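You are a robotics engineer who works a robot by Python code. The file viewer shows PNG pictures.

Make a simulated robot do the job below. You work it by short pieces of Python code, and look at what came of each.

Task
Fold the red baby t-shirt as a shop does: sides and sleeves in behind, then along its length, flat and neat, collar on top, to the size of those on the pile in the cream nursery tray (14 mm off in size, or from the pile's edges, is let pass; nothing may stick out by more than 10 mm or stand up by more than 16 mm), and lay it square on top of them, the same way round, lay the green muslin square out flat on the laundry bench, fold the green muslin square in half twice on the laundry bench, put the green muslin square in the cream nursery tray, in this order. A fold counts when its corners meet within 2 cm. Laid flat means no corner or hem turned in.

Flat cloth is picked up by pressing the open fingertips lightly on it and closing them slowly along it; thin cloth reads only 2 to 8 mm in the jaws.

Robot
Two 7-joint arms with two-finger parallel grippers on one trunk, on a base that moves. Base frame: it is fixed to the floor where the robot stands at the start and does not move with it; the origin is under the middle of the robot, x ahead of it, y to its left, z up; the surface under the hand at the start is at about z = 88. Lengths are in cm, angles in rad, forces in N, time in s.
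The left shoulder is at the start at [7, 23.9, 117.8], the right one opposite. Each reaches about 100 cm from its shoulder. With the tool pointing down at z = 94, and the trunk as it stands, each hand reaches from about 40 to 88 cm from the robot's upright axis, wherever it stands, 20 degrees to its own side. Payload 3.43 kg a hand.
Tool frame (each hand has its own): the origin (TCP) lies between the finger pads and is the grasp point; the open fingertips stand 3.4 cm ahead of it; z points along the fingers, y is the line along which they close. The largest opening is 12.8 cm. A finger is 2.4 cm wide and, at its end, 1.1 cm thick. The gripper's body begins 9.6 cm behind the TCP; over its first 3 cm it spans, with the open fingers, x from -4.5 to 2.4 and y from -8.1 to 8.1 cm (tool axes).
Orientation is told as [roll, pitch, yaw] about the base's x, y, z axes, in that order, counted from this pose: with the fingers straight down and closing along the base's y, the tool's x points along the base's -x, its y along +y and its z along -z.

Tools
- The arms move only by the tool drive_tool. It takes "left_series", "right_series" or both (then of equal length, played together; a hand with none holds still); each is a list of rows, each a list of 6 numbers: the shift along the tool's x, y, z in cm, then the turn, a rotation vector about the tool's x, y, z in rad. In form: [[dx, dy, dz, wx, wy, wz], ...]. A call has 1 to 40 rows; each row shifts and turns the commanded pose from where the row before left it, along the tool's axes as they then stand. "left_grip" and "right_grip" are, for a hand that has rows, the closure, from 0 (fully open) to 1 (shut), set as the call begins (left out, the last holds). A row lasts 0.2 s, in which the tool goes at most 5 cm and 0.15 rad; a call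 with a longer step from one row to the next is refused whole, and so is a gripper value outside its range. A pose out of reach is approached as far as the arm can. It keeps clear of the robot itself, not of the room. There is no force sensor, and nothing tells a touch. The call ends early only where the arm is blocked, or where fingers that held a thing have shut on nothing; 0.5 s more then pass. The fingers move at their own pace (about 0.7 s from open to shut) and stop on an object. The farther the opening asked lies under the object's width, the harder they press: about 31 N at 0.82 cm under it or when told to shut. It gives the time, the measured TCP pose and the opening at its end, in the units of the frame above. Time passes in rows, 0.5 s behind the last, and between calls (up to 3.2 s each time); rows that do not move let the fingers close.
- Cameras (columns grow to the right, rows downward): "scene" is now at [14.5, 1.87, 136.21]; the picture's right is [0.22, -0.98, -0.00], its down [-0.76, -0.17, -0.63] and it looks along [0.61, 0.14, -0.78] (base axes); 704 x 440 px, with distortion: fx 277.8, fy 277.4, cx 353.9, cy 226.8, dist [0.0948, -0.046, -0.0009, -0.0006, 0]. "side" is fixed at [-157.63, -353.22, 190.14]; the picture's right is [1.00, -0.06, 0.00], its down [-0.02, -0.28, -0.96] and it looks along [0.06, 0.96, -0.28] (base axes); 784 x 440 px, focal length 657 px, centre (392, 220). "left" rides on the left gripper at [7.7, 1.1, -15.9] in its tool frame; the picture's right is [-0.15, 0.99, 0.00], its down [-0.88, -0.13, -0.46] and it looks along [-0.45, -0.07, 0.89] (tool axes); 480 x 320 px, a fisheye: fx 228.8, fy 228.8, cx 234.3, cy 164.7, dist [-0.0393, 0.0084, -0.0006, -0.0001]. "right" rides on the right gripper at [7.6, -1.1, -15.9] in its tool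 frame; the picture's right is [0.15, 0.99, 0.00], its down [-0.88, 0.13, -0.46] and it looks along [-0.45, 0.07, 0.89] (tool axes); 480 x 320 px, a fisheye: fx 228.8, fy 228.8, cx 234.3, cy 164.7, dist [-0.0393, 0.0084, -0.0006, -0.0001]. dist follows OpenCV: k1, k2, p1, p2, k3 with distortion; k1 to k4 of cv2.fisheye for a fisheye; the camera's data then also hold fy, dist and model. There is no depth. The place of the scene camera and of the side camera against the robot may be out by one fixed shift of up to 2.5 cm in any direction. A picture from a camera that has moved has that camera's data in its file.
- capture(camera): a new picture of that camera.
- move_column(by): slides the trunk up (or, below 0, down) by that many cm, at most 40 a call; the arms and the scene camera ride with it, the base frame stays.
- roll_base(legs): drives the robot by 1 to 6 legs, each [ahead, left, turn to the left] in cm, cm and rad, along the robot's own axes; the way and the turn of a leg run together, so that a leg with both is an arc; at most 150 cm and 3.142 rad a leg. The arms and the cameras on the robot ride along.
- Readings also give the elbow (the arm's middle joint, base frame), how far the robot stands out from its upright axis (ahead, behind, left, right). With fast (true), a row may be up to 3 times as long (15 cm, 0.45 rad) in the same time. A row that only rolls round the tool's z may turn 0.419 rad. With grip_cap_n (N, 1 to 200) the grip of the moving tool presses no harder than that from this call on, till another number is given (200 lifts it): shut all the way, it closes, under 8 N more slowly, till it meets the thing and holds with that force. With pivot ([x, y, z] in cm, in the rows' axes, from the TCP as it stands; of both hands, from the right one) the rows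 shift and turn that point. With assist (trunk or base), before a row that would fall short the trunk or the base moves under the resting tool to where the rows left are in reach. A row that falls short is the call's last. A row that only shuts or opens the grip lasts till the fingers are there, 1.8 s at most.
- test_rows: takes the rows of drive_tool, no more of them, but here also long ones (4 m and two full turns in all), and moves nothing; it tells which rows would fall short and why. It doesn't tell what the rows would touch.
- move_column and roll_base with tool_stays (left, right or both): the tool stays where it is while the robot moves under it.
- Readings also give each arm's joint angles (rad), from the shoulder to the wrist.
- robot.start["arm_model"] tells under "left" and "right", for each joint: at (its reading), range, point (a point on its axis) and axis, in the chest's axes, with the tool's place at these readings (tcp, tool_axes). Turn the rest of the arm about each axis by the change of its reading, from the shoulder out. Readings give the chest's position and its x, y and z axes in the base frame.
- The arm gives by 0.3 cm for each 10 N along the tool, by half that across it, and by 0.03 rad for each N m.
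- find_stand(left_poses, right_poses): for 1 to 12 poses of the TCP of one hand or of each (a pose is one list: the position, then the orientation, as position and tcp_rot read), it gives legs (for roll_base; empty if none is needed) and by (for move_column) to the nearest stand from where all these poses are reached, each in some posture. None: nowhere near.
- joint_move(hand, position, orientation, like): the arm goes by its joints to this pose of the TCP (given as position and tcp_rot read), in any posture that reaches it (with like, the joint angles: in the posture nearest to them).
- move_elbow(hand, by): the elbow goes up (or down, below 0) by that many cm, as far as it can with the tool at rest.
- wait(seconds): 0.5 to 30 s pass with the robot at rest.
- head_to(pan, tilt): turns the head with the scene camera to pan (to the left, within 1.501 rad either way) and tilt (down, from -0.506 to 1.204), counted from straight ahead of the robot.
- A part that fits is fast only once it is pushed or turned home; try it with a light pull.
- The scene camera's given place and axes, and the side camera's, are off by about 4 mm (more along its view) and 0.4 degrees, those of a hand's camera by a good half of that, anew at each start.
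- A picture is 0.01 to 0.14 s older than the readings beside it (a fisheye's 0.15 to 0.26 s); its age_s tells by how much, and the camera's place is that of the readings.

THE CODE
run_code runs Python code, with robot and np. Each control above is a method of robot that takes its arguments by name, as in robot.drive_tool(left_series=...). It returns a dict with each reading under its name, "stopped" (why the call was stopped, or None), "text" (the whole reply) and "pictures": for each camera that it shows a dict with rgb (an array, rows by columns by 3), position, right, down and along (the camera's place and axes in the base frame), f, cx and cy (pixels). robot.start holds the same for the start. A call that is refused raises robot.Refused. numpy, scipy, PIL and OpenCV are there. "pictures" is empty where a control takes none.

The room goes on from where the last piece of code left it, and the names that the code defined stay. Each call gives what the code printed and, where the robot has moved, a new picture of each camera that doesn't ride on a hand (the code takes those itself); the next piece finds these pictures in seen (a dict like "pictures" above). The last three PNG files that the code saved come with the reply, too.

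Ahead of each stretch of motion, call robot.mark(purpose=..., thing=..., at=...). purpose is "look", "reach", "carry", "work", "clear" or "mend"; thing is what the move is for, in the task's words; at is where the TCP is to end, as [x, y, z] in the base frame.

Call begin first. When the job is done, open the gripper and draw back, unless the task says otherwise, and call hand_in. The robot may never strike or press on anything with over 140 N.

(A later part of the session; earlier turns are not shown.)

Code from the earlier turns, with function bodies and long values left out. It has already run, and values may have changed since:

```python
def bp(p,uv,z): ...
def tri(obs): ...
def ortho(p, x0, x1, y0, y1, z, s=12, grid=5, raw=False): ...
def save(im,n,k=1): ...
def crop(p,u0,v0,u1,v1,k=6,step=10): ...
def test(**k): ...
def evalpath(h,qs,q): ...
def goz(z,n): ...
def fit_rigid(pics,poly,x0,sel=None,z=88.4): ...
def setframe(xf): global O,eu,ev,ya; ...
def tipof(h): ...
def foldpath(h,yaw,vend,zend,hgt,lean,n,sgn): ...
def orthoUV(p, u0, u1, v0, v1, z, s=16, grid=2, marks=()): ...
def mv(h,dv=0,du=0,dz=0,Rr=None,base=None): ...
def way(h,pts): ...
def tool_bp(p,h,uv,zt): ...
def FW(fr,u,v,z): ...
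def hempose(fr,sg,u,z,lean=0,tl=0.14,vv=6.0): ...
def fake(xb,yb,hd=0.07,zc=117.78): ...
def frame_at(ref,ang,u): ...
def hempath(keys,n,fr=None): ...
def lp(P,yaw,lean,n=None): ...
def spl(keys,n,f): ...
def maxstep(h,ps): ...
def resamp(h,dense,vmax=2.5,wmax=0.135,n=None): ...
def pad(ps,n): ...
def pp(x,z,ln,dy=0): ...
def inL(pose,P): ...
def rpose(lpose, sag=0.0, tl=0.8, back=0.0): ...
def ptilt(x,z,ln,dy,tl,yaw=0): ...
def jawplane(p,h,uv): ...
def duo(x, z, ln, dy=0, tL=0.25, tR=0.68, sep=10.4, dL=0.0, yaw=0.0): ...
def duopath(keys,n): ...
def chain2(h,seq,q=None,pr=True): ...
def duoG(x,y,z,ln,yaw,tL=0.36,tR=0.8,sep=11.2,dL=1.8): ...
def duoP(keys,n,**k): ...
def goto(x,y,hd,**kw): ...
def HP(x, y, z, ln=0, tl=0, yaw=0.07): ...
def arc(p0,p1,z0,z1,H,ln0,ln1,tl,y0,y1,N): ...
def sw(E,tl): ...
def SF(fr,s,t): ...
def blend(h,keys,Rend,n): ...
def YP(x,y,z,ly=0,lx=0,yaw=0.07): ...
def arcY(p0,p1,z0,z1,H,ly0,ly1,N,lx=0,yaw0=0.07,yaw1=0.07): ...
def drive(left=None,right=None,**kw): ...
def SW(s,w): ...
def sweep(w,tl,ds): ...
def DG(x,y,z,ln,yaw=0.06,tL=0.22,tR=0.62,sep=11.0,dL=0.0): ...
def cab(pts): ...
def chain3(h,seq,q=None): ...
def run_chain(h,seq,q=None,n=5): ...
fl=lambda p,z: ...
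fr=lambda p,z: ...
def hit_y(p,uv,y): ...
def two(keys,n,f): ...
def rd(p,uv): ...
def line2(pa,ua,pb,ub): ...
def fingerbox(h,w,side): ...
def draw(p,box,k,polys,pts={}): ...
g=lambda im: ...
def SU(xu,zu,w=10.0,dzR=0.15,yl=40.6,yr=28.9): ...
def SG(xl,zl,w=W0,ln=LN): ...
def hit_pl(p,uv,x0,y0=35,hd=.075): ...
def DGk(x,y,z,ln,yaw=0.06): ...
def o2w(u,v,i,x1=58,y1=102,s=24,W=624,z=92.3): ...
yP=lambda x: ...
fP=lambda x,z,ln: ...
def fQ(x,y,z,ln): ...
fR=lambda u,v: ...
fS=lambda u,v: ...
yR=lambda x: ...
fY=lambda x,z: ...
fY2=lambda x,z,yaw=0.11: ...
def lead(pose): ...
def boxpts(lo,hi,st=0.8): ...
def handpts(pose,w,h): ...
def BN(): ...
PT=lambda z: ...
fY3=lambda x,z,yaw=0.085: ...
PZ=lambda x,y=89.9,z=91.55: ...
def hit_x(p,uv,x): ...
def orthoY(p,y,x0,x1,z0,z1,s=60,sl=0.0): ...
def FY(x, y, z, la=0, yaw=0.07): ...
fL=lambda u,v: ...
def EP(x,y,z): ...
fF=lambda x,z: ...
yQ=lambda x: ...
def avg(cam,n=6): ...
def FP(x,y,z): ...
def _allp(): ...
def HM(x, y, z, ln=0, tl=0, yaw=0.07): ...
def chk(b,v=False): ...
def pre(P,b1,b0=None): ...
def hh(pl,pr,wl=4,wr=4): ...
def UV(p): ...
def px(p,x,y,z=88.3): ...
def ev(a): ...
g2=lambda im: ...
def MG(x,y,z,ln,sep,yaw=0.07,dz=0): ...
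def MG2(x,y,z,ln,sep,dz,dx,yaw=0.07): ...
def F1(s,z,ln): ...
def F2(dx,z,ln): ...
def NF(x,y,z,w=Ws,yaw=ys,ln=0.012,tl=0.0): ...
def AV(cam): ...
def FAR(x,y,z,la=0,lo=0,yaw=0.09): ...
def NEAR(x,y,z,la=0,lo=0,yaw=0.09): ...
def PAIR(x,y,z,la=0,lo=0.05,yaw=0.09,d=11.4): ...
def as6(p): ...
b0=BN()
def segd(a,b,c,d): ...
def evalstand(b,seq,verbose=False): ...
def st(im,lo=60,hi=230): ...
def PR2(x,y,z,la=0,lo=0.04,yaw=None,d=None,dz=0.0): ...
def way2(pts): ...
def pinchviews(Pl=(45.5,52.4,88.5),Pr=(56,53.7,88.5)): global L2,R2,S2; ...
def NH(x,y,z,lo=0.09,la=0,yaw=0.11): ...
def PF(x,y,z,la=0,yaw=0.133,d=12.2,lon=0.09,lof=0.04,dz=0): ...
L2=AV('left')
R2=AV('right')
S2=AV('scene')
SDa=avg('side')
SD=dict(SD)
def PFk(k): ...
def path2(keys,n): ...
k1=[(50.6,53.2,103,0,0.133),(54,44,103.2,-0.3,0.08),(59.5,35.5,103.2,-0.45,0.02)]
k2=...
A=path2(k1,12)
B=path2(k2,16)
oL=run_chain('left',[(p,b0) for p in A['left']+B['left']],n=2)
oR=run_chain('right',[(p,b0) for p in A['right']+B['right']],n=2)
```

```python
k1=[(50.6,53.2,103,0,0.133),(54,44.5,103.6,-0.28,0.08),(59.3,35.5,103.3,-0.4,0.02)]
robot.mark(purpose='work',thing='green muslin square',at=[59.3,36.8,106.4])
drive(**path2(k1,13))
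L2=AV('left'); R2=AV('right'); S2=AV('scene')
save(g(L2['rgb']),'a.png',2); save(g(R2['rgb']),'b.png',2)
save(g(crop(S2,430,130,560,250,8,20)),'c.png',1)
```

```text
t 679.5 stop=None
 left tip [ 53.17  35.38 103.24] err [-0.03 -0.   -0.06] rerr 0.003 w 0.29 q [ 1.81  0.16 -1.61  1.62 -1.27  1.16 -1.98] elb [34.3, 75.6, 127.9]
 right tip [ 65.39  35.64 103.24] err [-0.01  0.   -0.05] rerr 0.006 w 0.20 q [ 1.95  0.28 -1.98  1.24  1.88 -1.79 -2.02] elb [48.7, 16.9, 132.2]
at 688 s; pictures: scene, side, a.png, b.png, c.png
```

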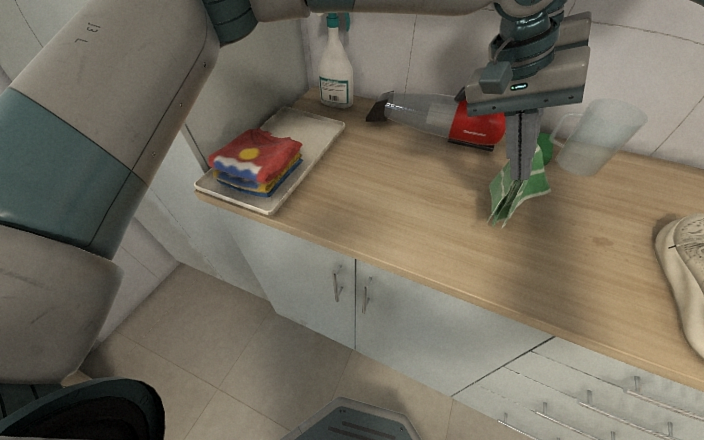

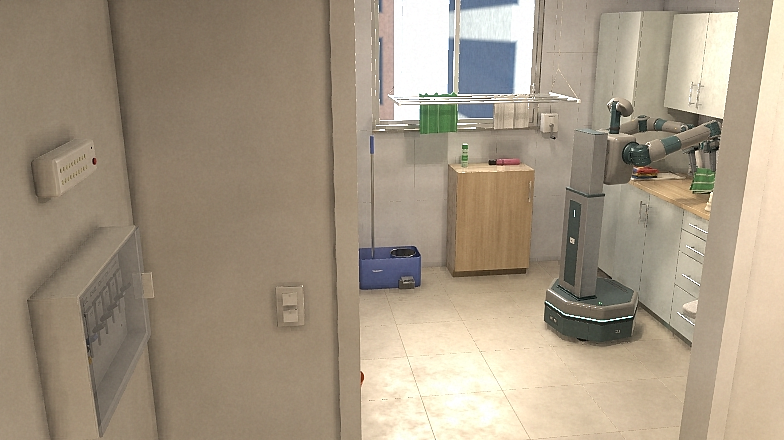

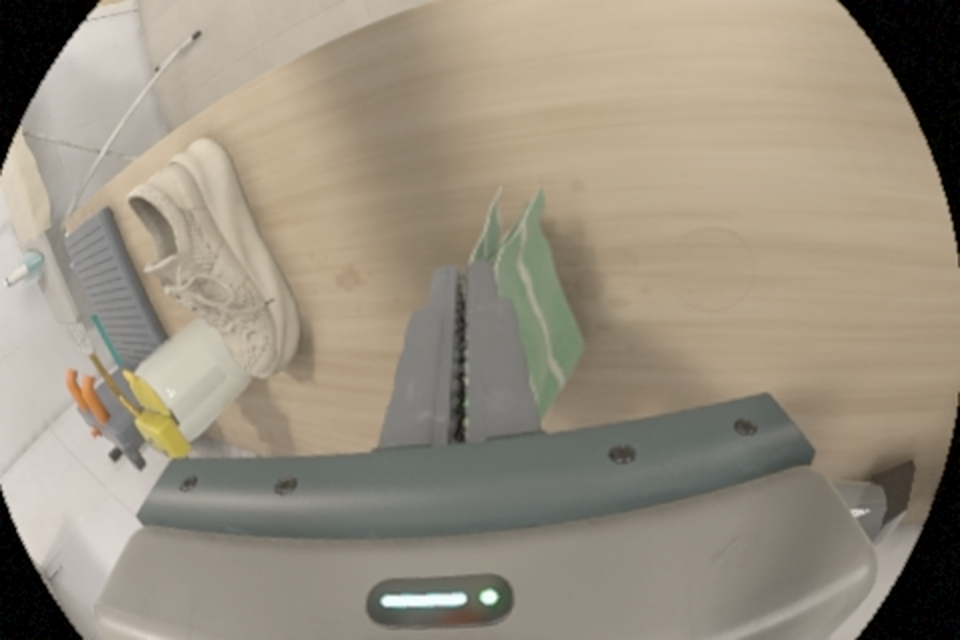

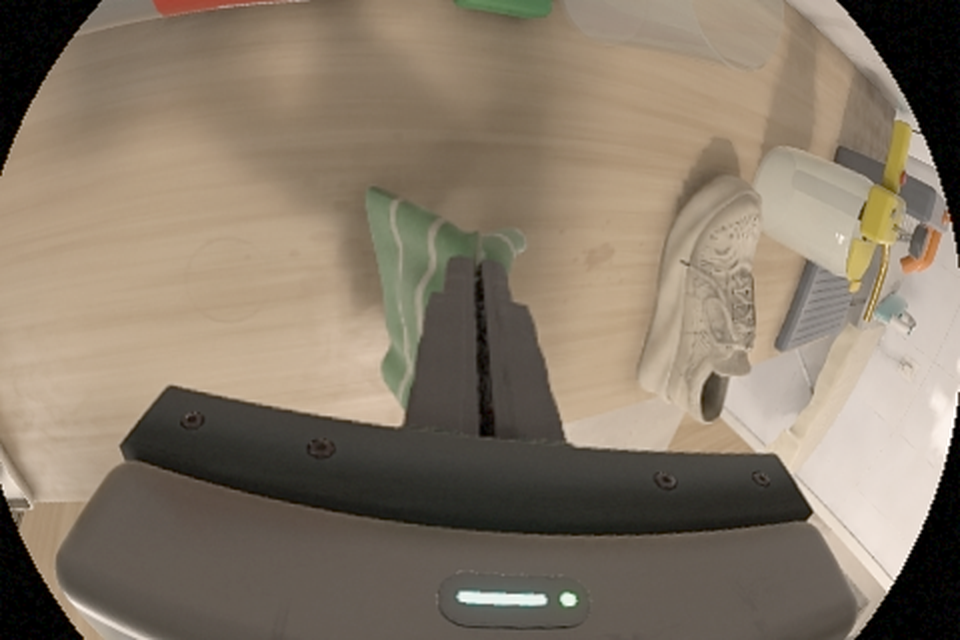

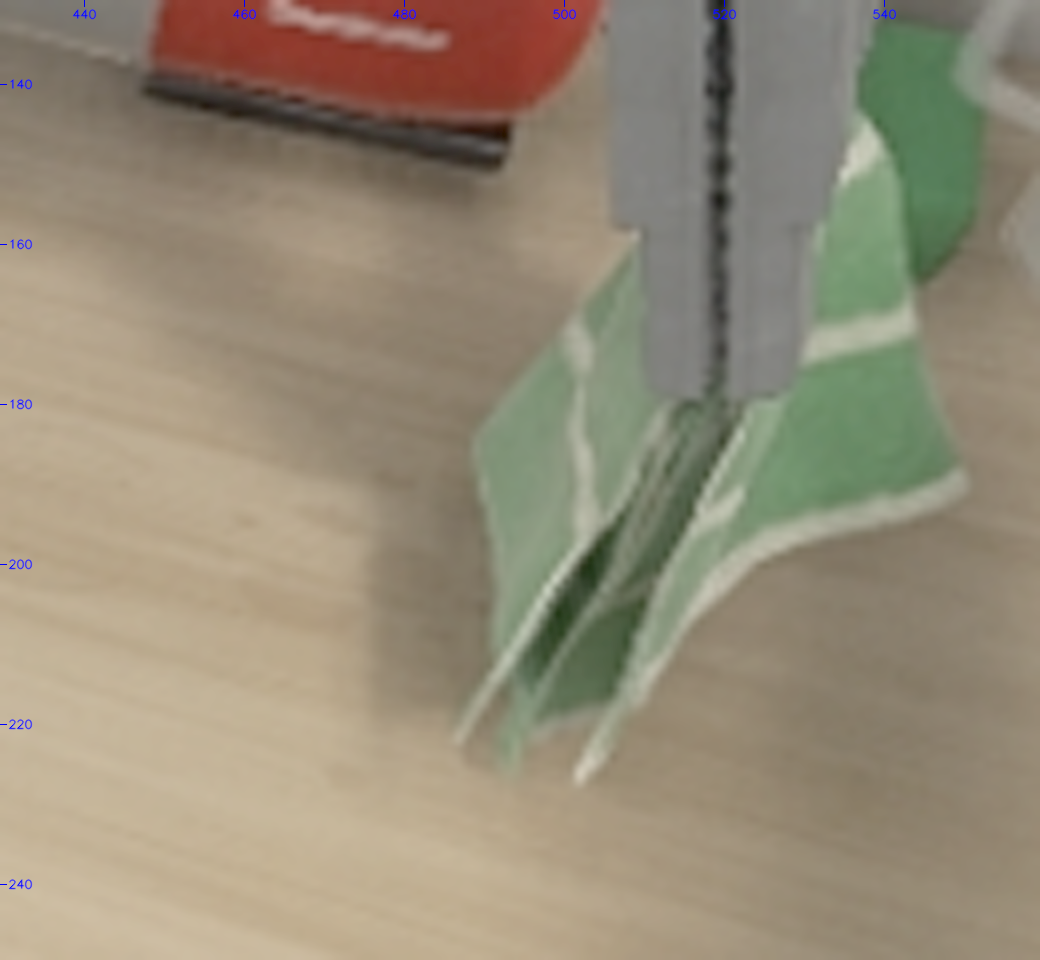

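```python
print('left tube end',tri([(S2,(488.5,185)),(R2,(184.5,94)),(L2,(292,173))]))
print('right tube end',tri([(S2,(550.5,190)),(R2,(262,120))]))
print('corner a',tri([(S2,(486.5,222.5)),(L2,(270.5,94))]))
print('corner d',tri([(S2,(502,227.5)),(L2,(250.5,93))]))
```

```text
left tube end (array([66.31, 37.84, 88.72]), [array([-0.6,  0. ]), array([-0.1,  0. ]), array([-0.8,  0.3])])
right tube end (array([64.3 , 27.16, 93.61]), [array([-1.4,  0.2]), array([1.6, 0.2])])
corner a (array([51.97, 35.95, 91.17]), [array([-0.6, -0. ]), array([-0.8,  0.2])])
corner d (array([51.68, 33.2 , 91.51]), [array([-1.1,  0. ]), array([-1.4,  0.5])])
at 688 s; pictures: none, as the robot has not moved
```

```python
k2=[k1[-1],(59.25,39,102.3,-0.4,0.02),(59.2,42,100.3,-0.37,0.02),(59.15,45.5,97.8,-0.33,0.02),(59.1,49,94.8,-0.28,0.02),(59.05,52,92.1,-0.23,0.02),(59.0,55.3,89.6,-0.18,0.02)]
B=path2(k2,20); test(**B)
robot.mark(purpose='work',thing='green muslin square',at=[59.0,55.9,92.9])
drive(**B)
L2=AV('left'); R2=AV('right'); S2=AV('scene')
save(g(ortho(L2,47,72,36,62,88.3,35,2)),'a.png',1); save(g(ortho(R2,47,72,36,62,88.3,35,2)),'b.png',1)
save(g(ortho(S2,47,72,36,62,88.3,35,2)),'c.png',1)
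```

```text
every row is in reach
t 696.8 stop=None
 left tip [52.84 55.38 89.62] err [-0.07  0.2   0.02] rerr 0.002 w 0.29 q [ 1.71  0.44 -1.81  1.74 -1.46  1.17 -2.14] elb [29.4, 86.2, 122.69]
 right tip [65.1  55.59 89.55] err [ 0.    0.17 -0.05] rerr 0.000 w 0.20 q [ 1.68 -0.07 -1.92  0.78  1.85 -1.57 -2.06] elb [47.4, 32.1, 121.3]
at 697 s; pictures: scene, side, a.png, b.png, c.png
```

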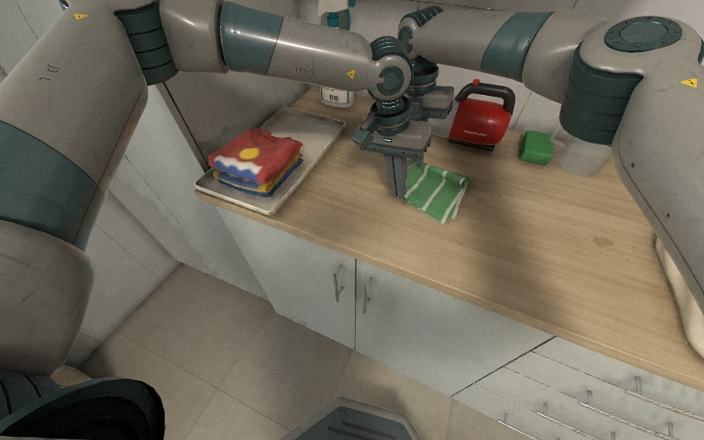

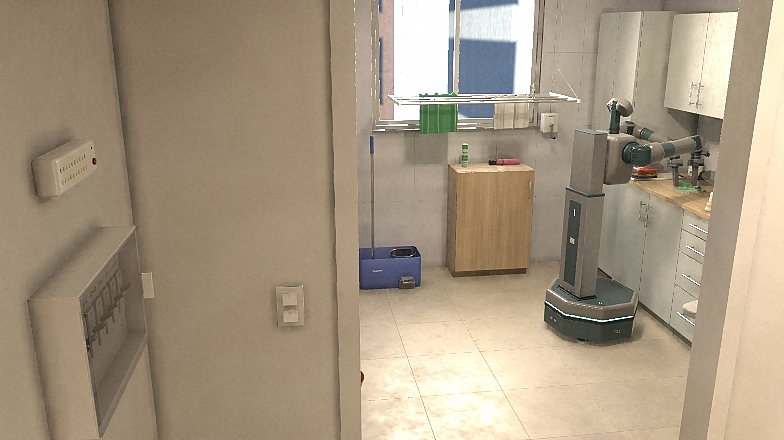

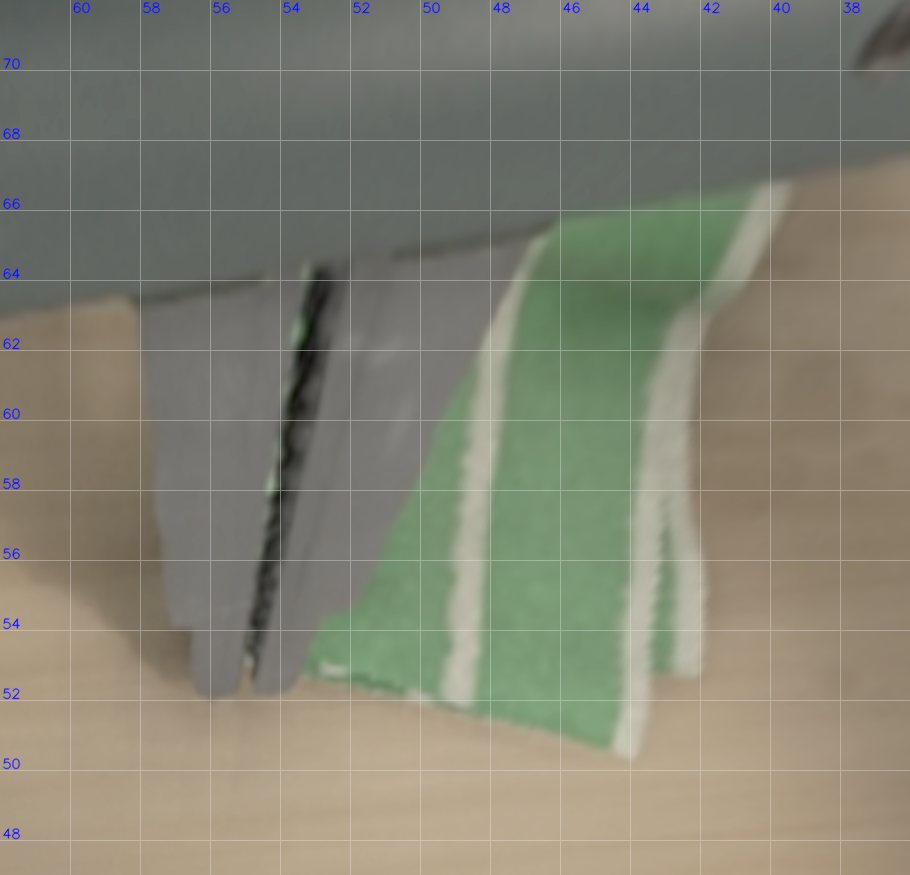

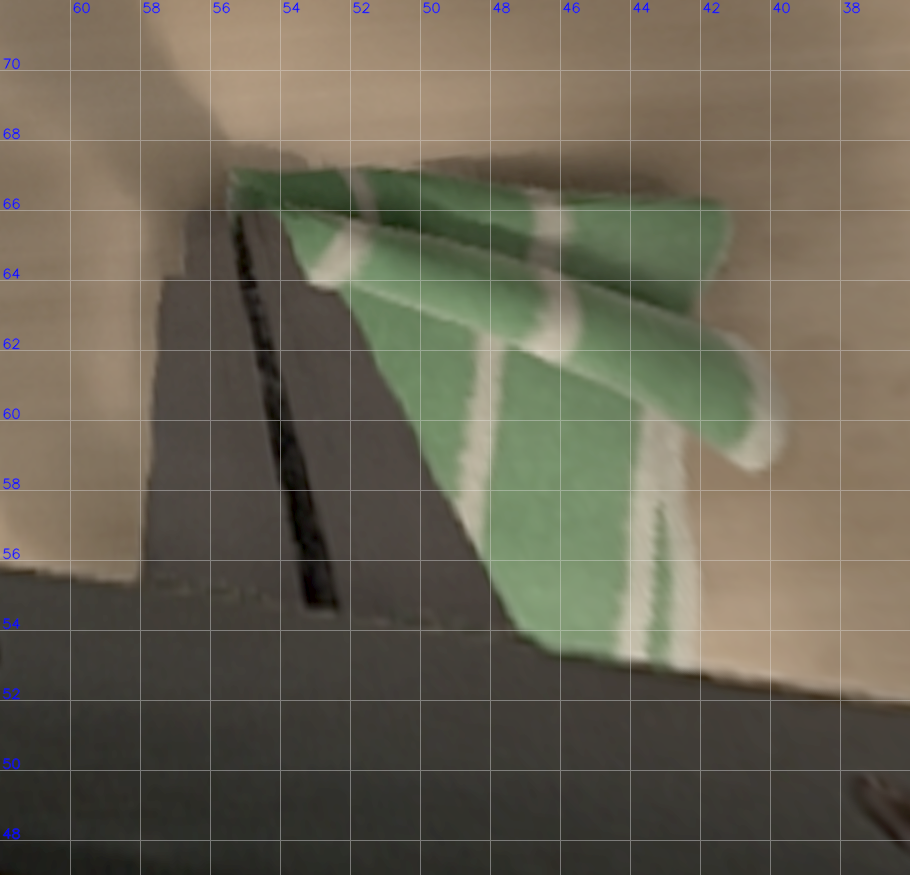

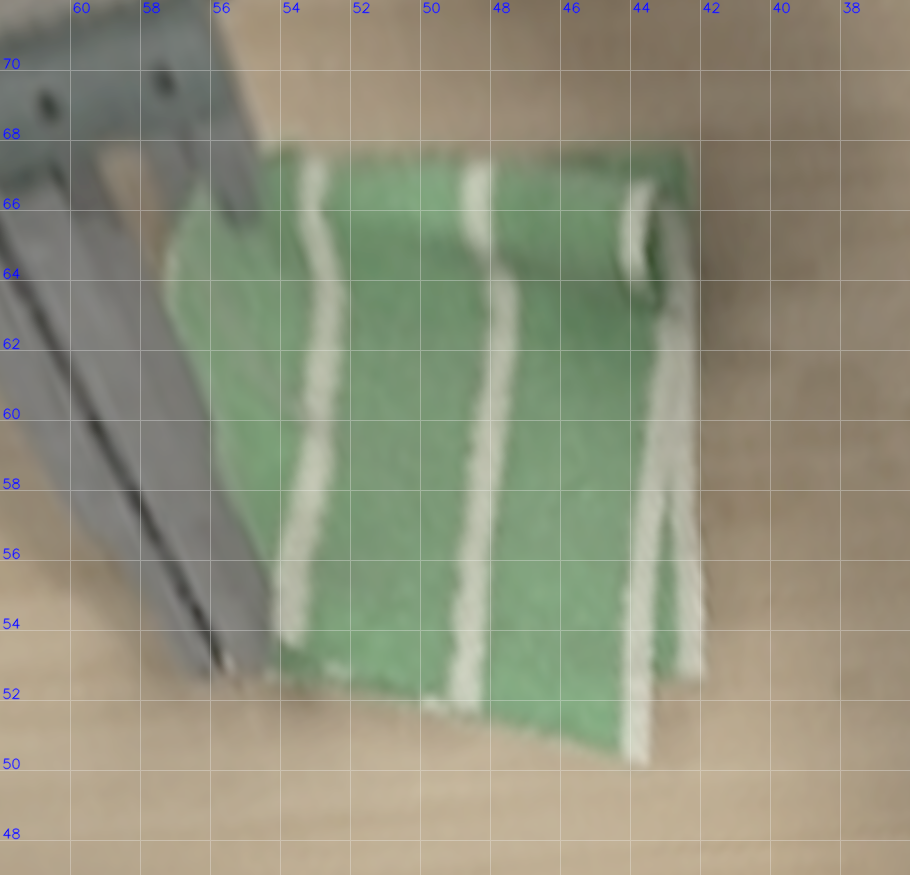

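```python
save(st(g(crop(R2,205,95,385,235,6,20)),20,210),'a.png',1)
save(st(g(crop(L2,100,95,260,240,7,20)),40,220),'b.png',1)
save(st(g(crop(S2,385,150,480,230,12,10)),40,220),'c.png',1)
```

```text
at 697 s; pictures: a.png, b.png, c.png
```

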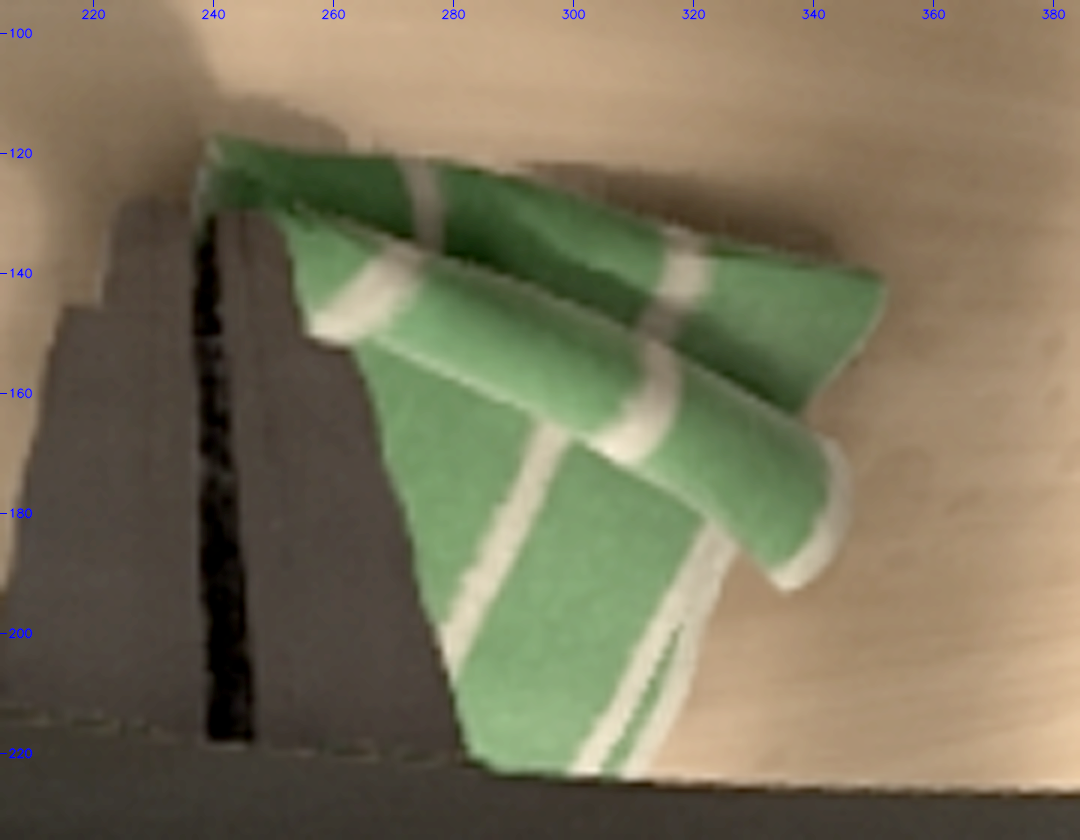

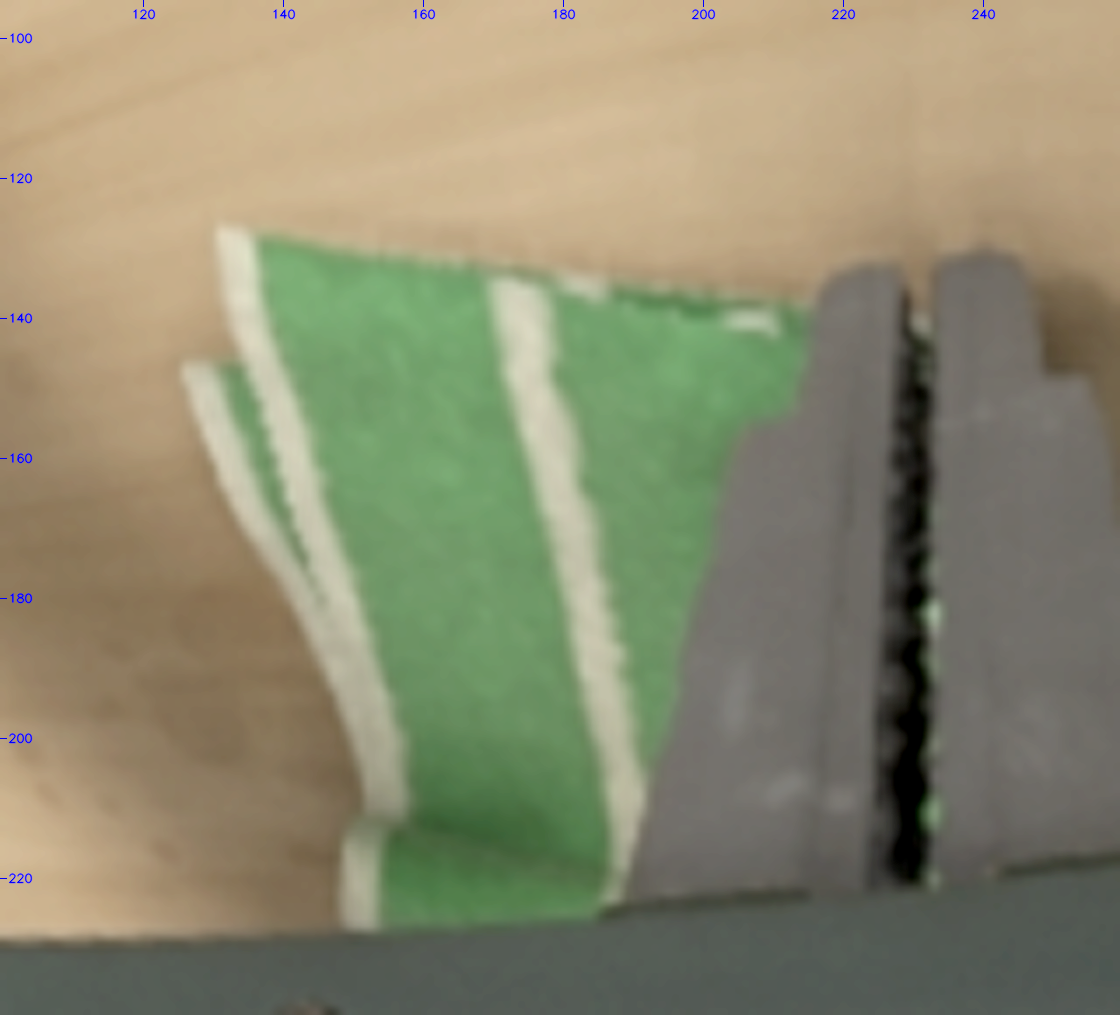

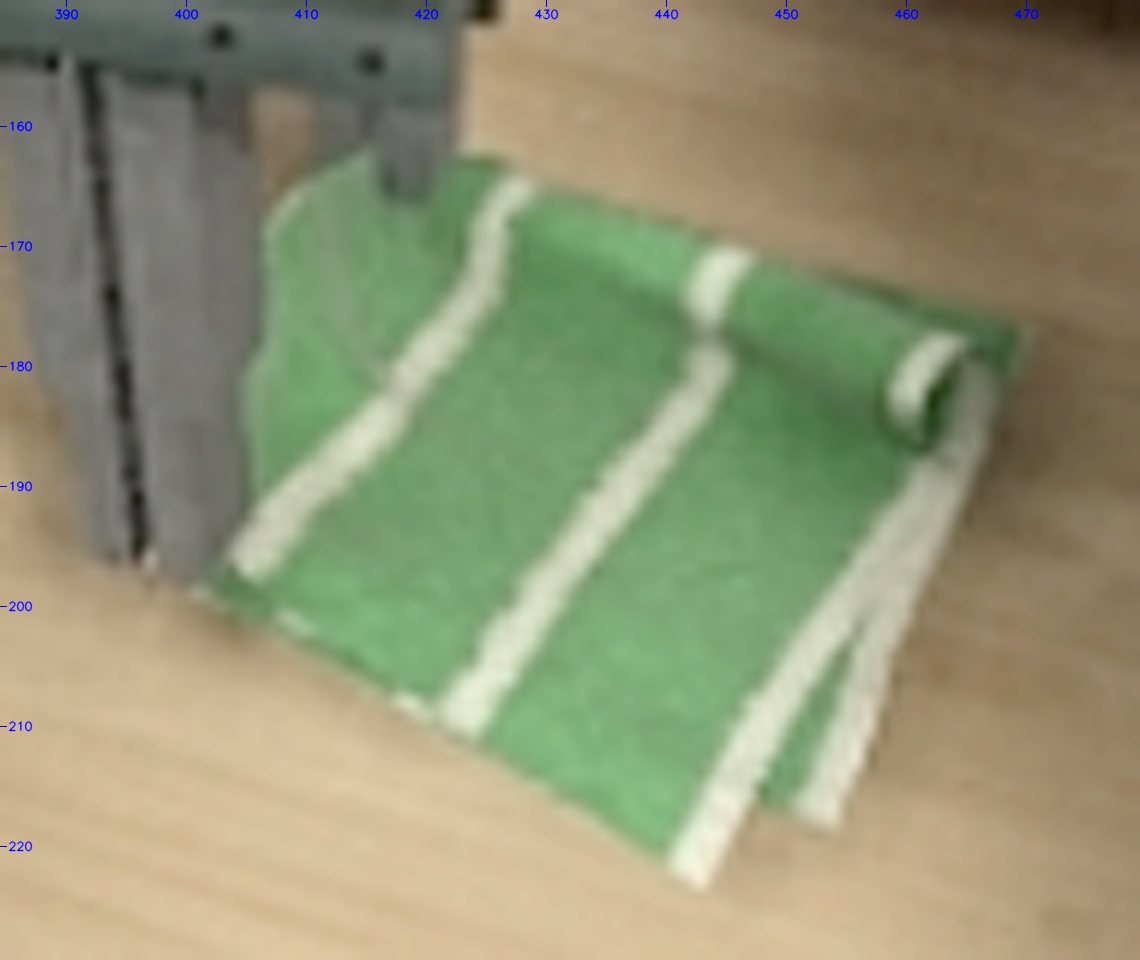

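```python
robot.mark(purpose='clear',thing='green muslin square',at=[59.0,57.0,97.5])
Pn=PFk(k2[-1])
drive(left=[Pn[0]]*2,right=[Pn[1]]*2,lw=4.0,rw=4.0,grip_cap_n=200)
L2=AV('left'); R2=AV('right'); S2=AV('scene')
save(st(g(crop(R2,195,95,385,235,6,20)),20,210),'a.png',1)
save(st(g(crop(L2,100,95,290,240,6,20)),40,220),'b.png',1)
save(st(g(crop(S2,385,150,480,230,12,10)),40,220),'c.png',1)
```

```text
t 697.8 stop=None
 left tip [52.89 55.32 89.61] err [-0.02  0.15  0.01] rerr 0.003 w 3.99 q [ 1.71  0.44 -1.81  1.74 -1.46  1.17 -2.14] elb [29.5, 86.2, 122.7]
 right tip [65.11 55.52 89.53] err [ 0.01  0.1  -0.07] rerr 0.001 w 4.00 q [ 1.68 -0.07 -1.92  0.78  1.85 -1.57 -2.06] elb [47.4, 32.1, 121.3]
at 698 s; pictures: scene, side, a.png, b.png, c.png
```

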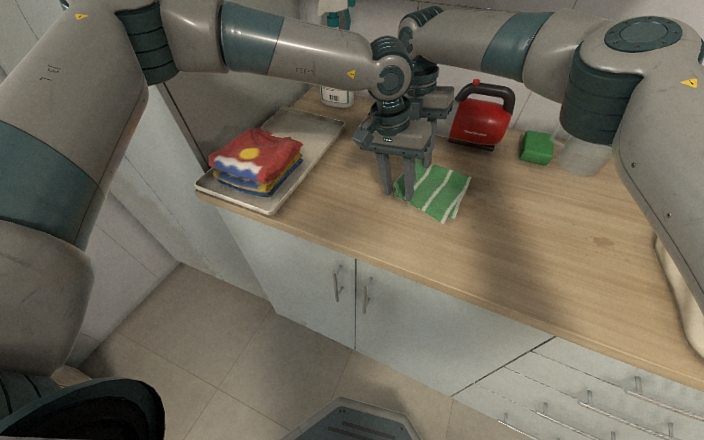

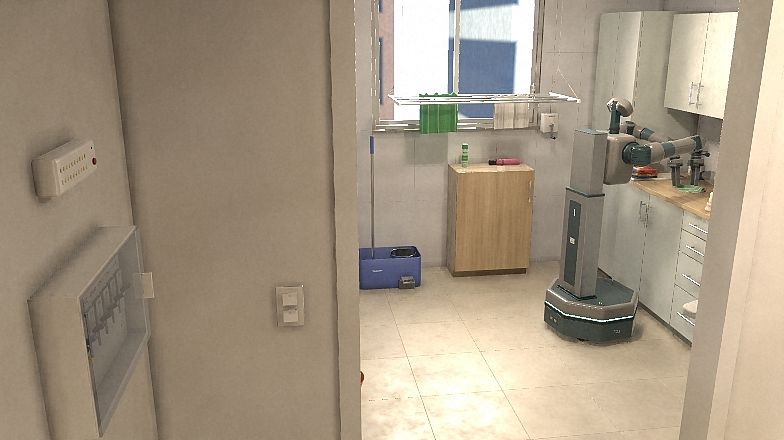

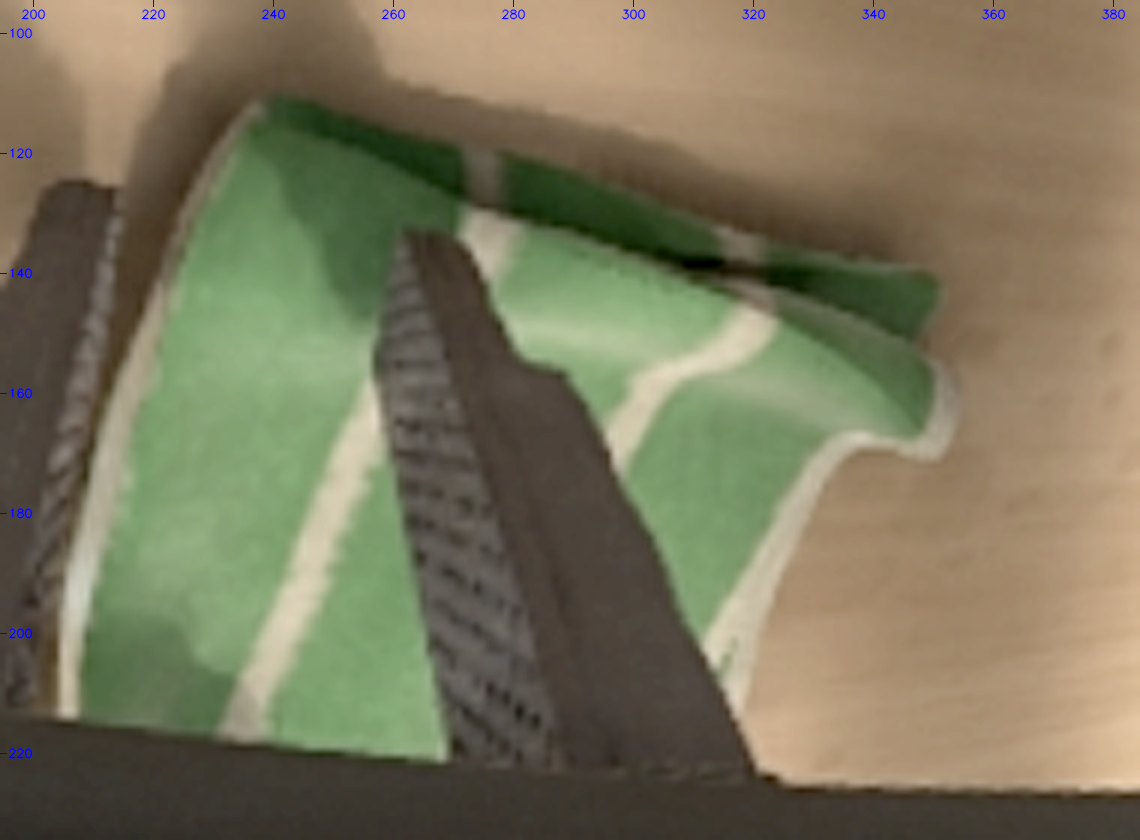

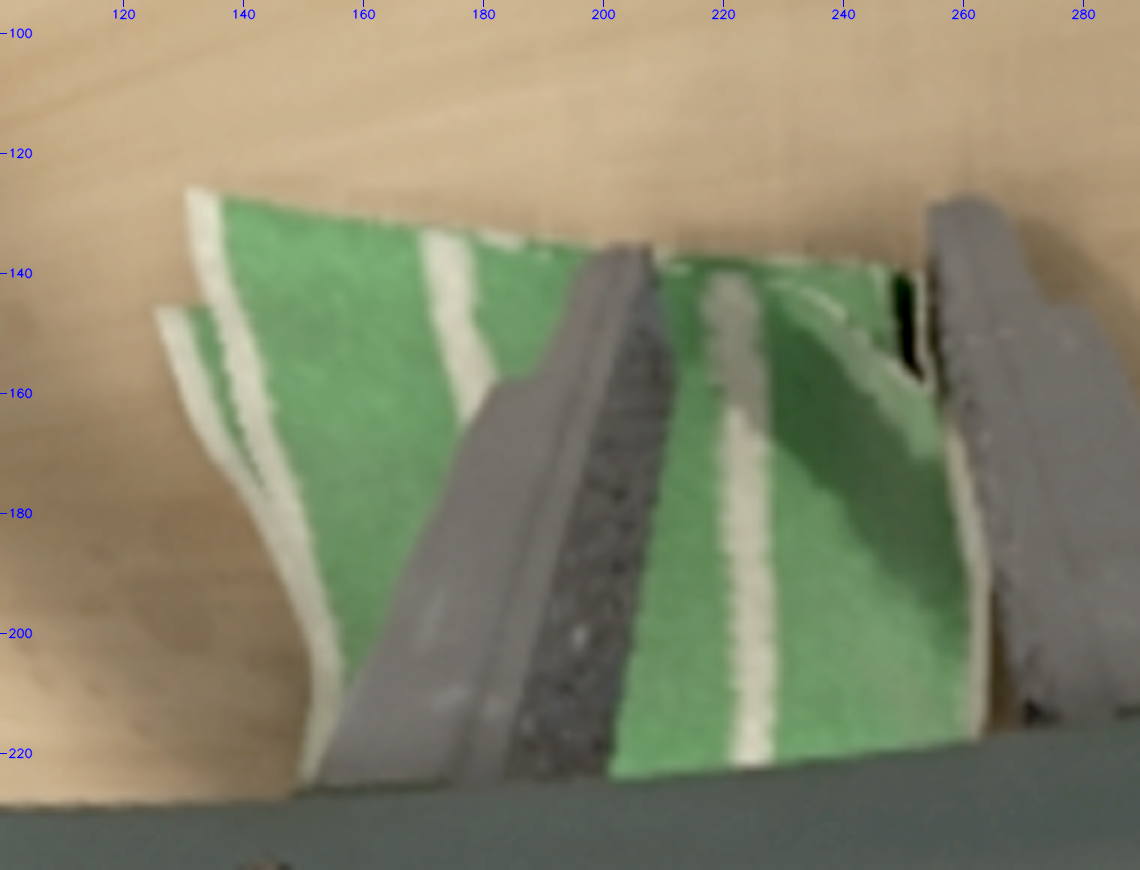

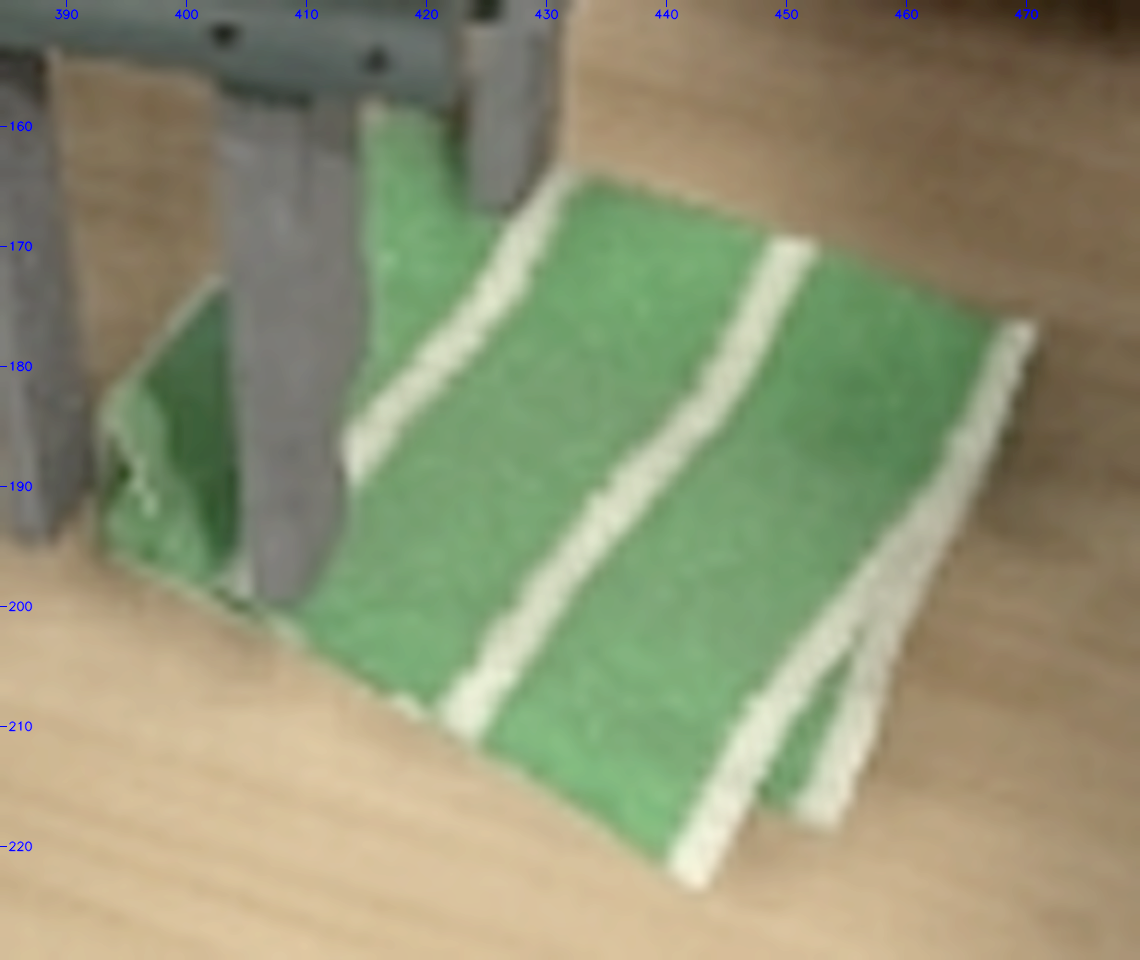

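```python
l1=NEAR(52.9,57.3,90.2,-0.18,0.09,0.0); l2=NEAR(51.5,57.5,95,-0.05,0.09,0.0)
r1=FAR(65.1,56.0,91.5,-0.1,0.04,0.0); r2=FAR(65.5,54.5,96,0.0,0.04,0.0)
drive(left=way('left',[(l1,3),(l2,4)]),right=way('right',[(r1,3),(r2,4)]))
L2=AV('left'); R2=AV('right'); S2=AV('scene')
save(g(ortho(L2,47,72,36,62,88.3,35,2)),'a.png',1); save(g(ortho(R2,47,72,36,62,88.3,35,2)),'b.png',1)
save(g(ortho(S2,47,72,36,62,88.3,35,2)),'c.png',1)
```

```text
t 699.8 stop=None
 left tip [51.5  57.68 94.95] err [-0.01  0.16 -0.05] rerr 0.007 w 3.99 q [ 1.82  0.43 -1.81  1.79 -1.44  1.31 -2.09] elb [28.8, 85.8, 127.4]
 right tip [65.52 54.52 95.93] err [ 0.03  0.03 -0.07] rerr 0.007 w 4.00 q [ 1.76  0.1  -1.83  1.    1.9  -1.49 -2.01] elb [49.3, 25.1, 125.5]
at 700 s; pictures: scene, side, a.png, b.png, c.png
```

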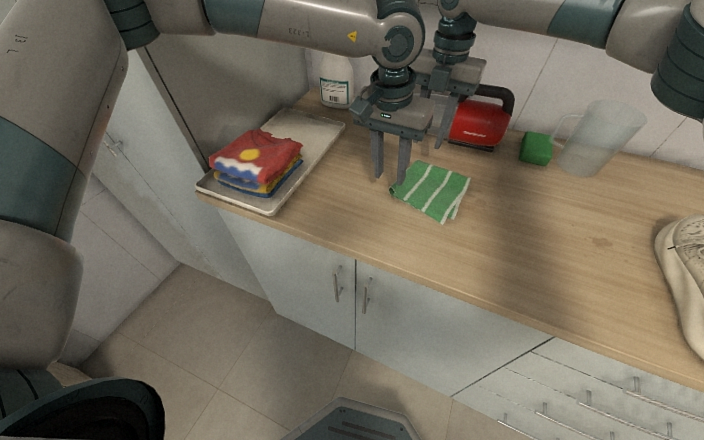

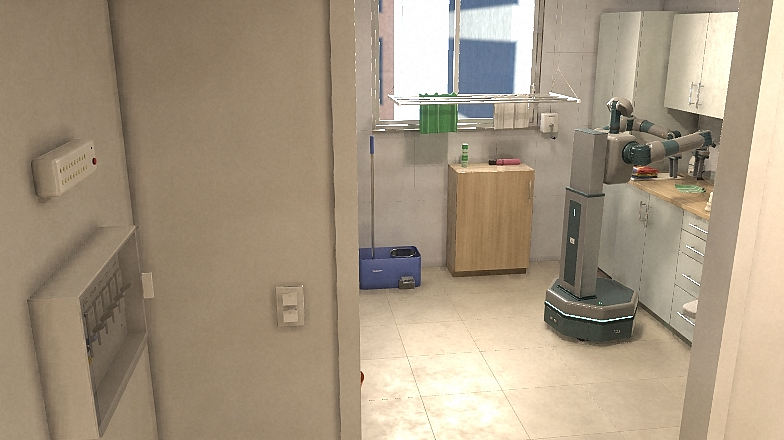

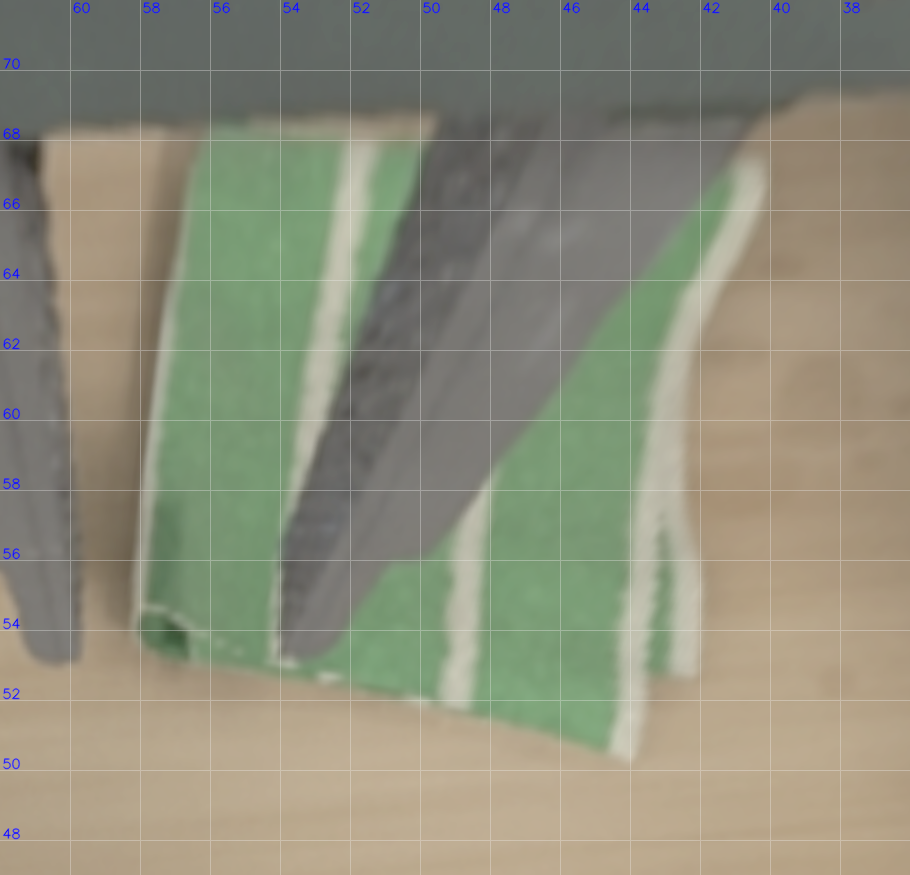

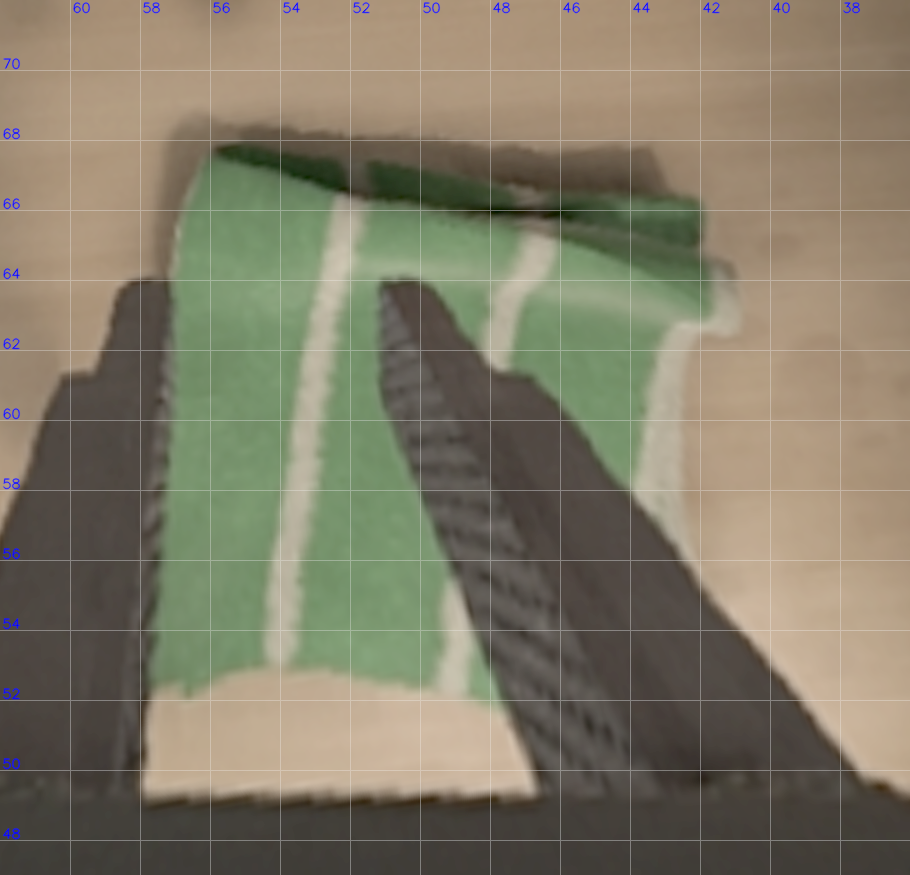

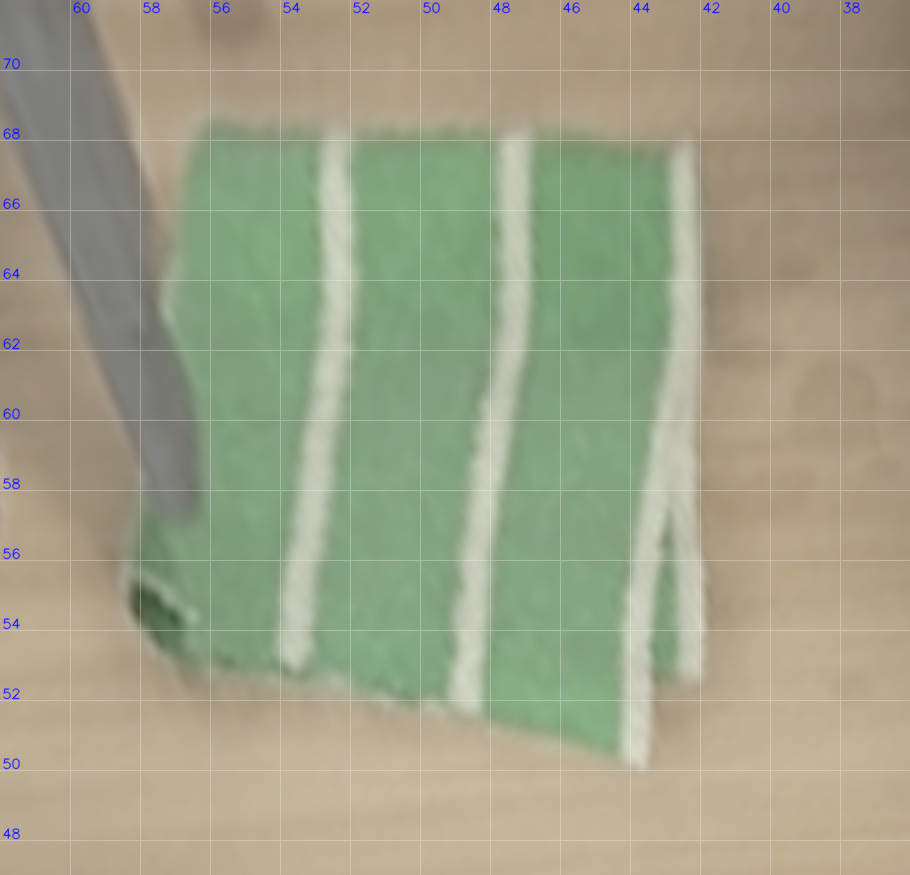

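```python
save(st(g(ortho(L2,48,57,40,60,88.3,70,1)),40,220),'a.png',1)
save(st(g(ortho(S2,48,57,40,60,88.3,70,1)),40,220),'b.png',1)
save(st(g(ortho(R2,57,70,39,59,88.3,70,1)),20,210),'c.png',1)
```

```text
at 700 s; pictures: a.png, b.png, c.png
```

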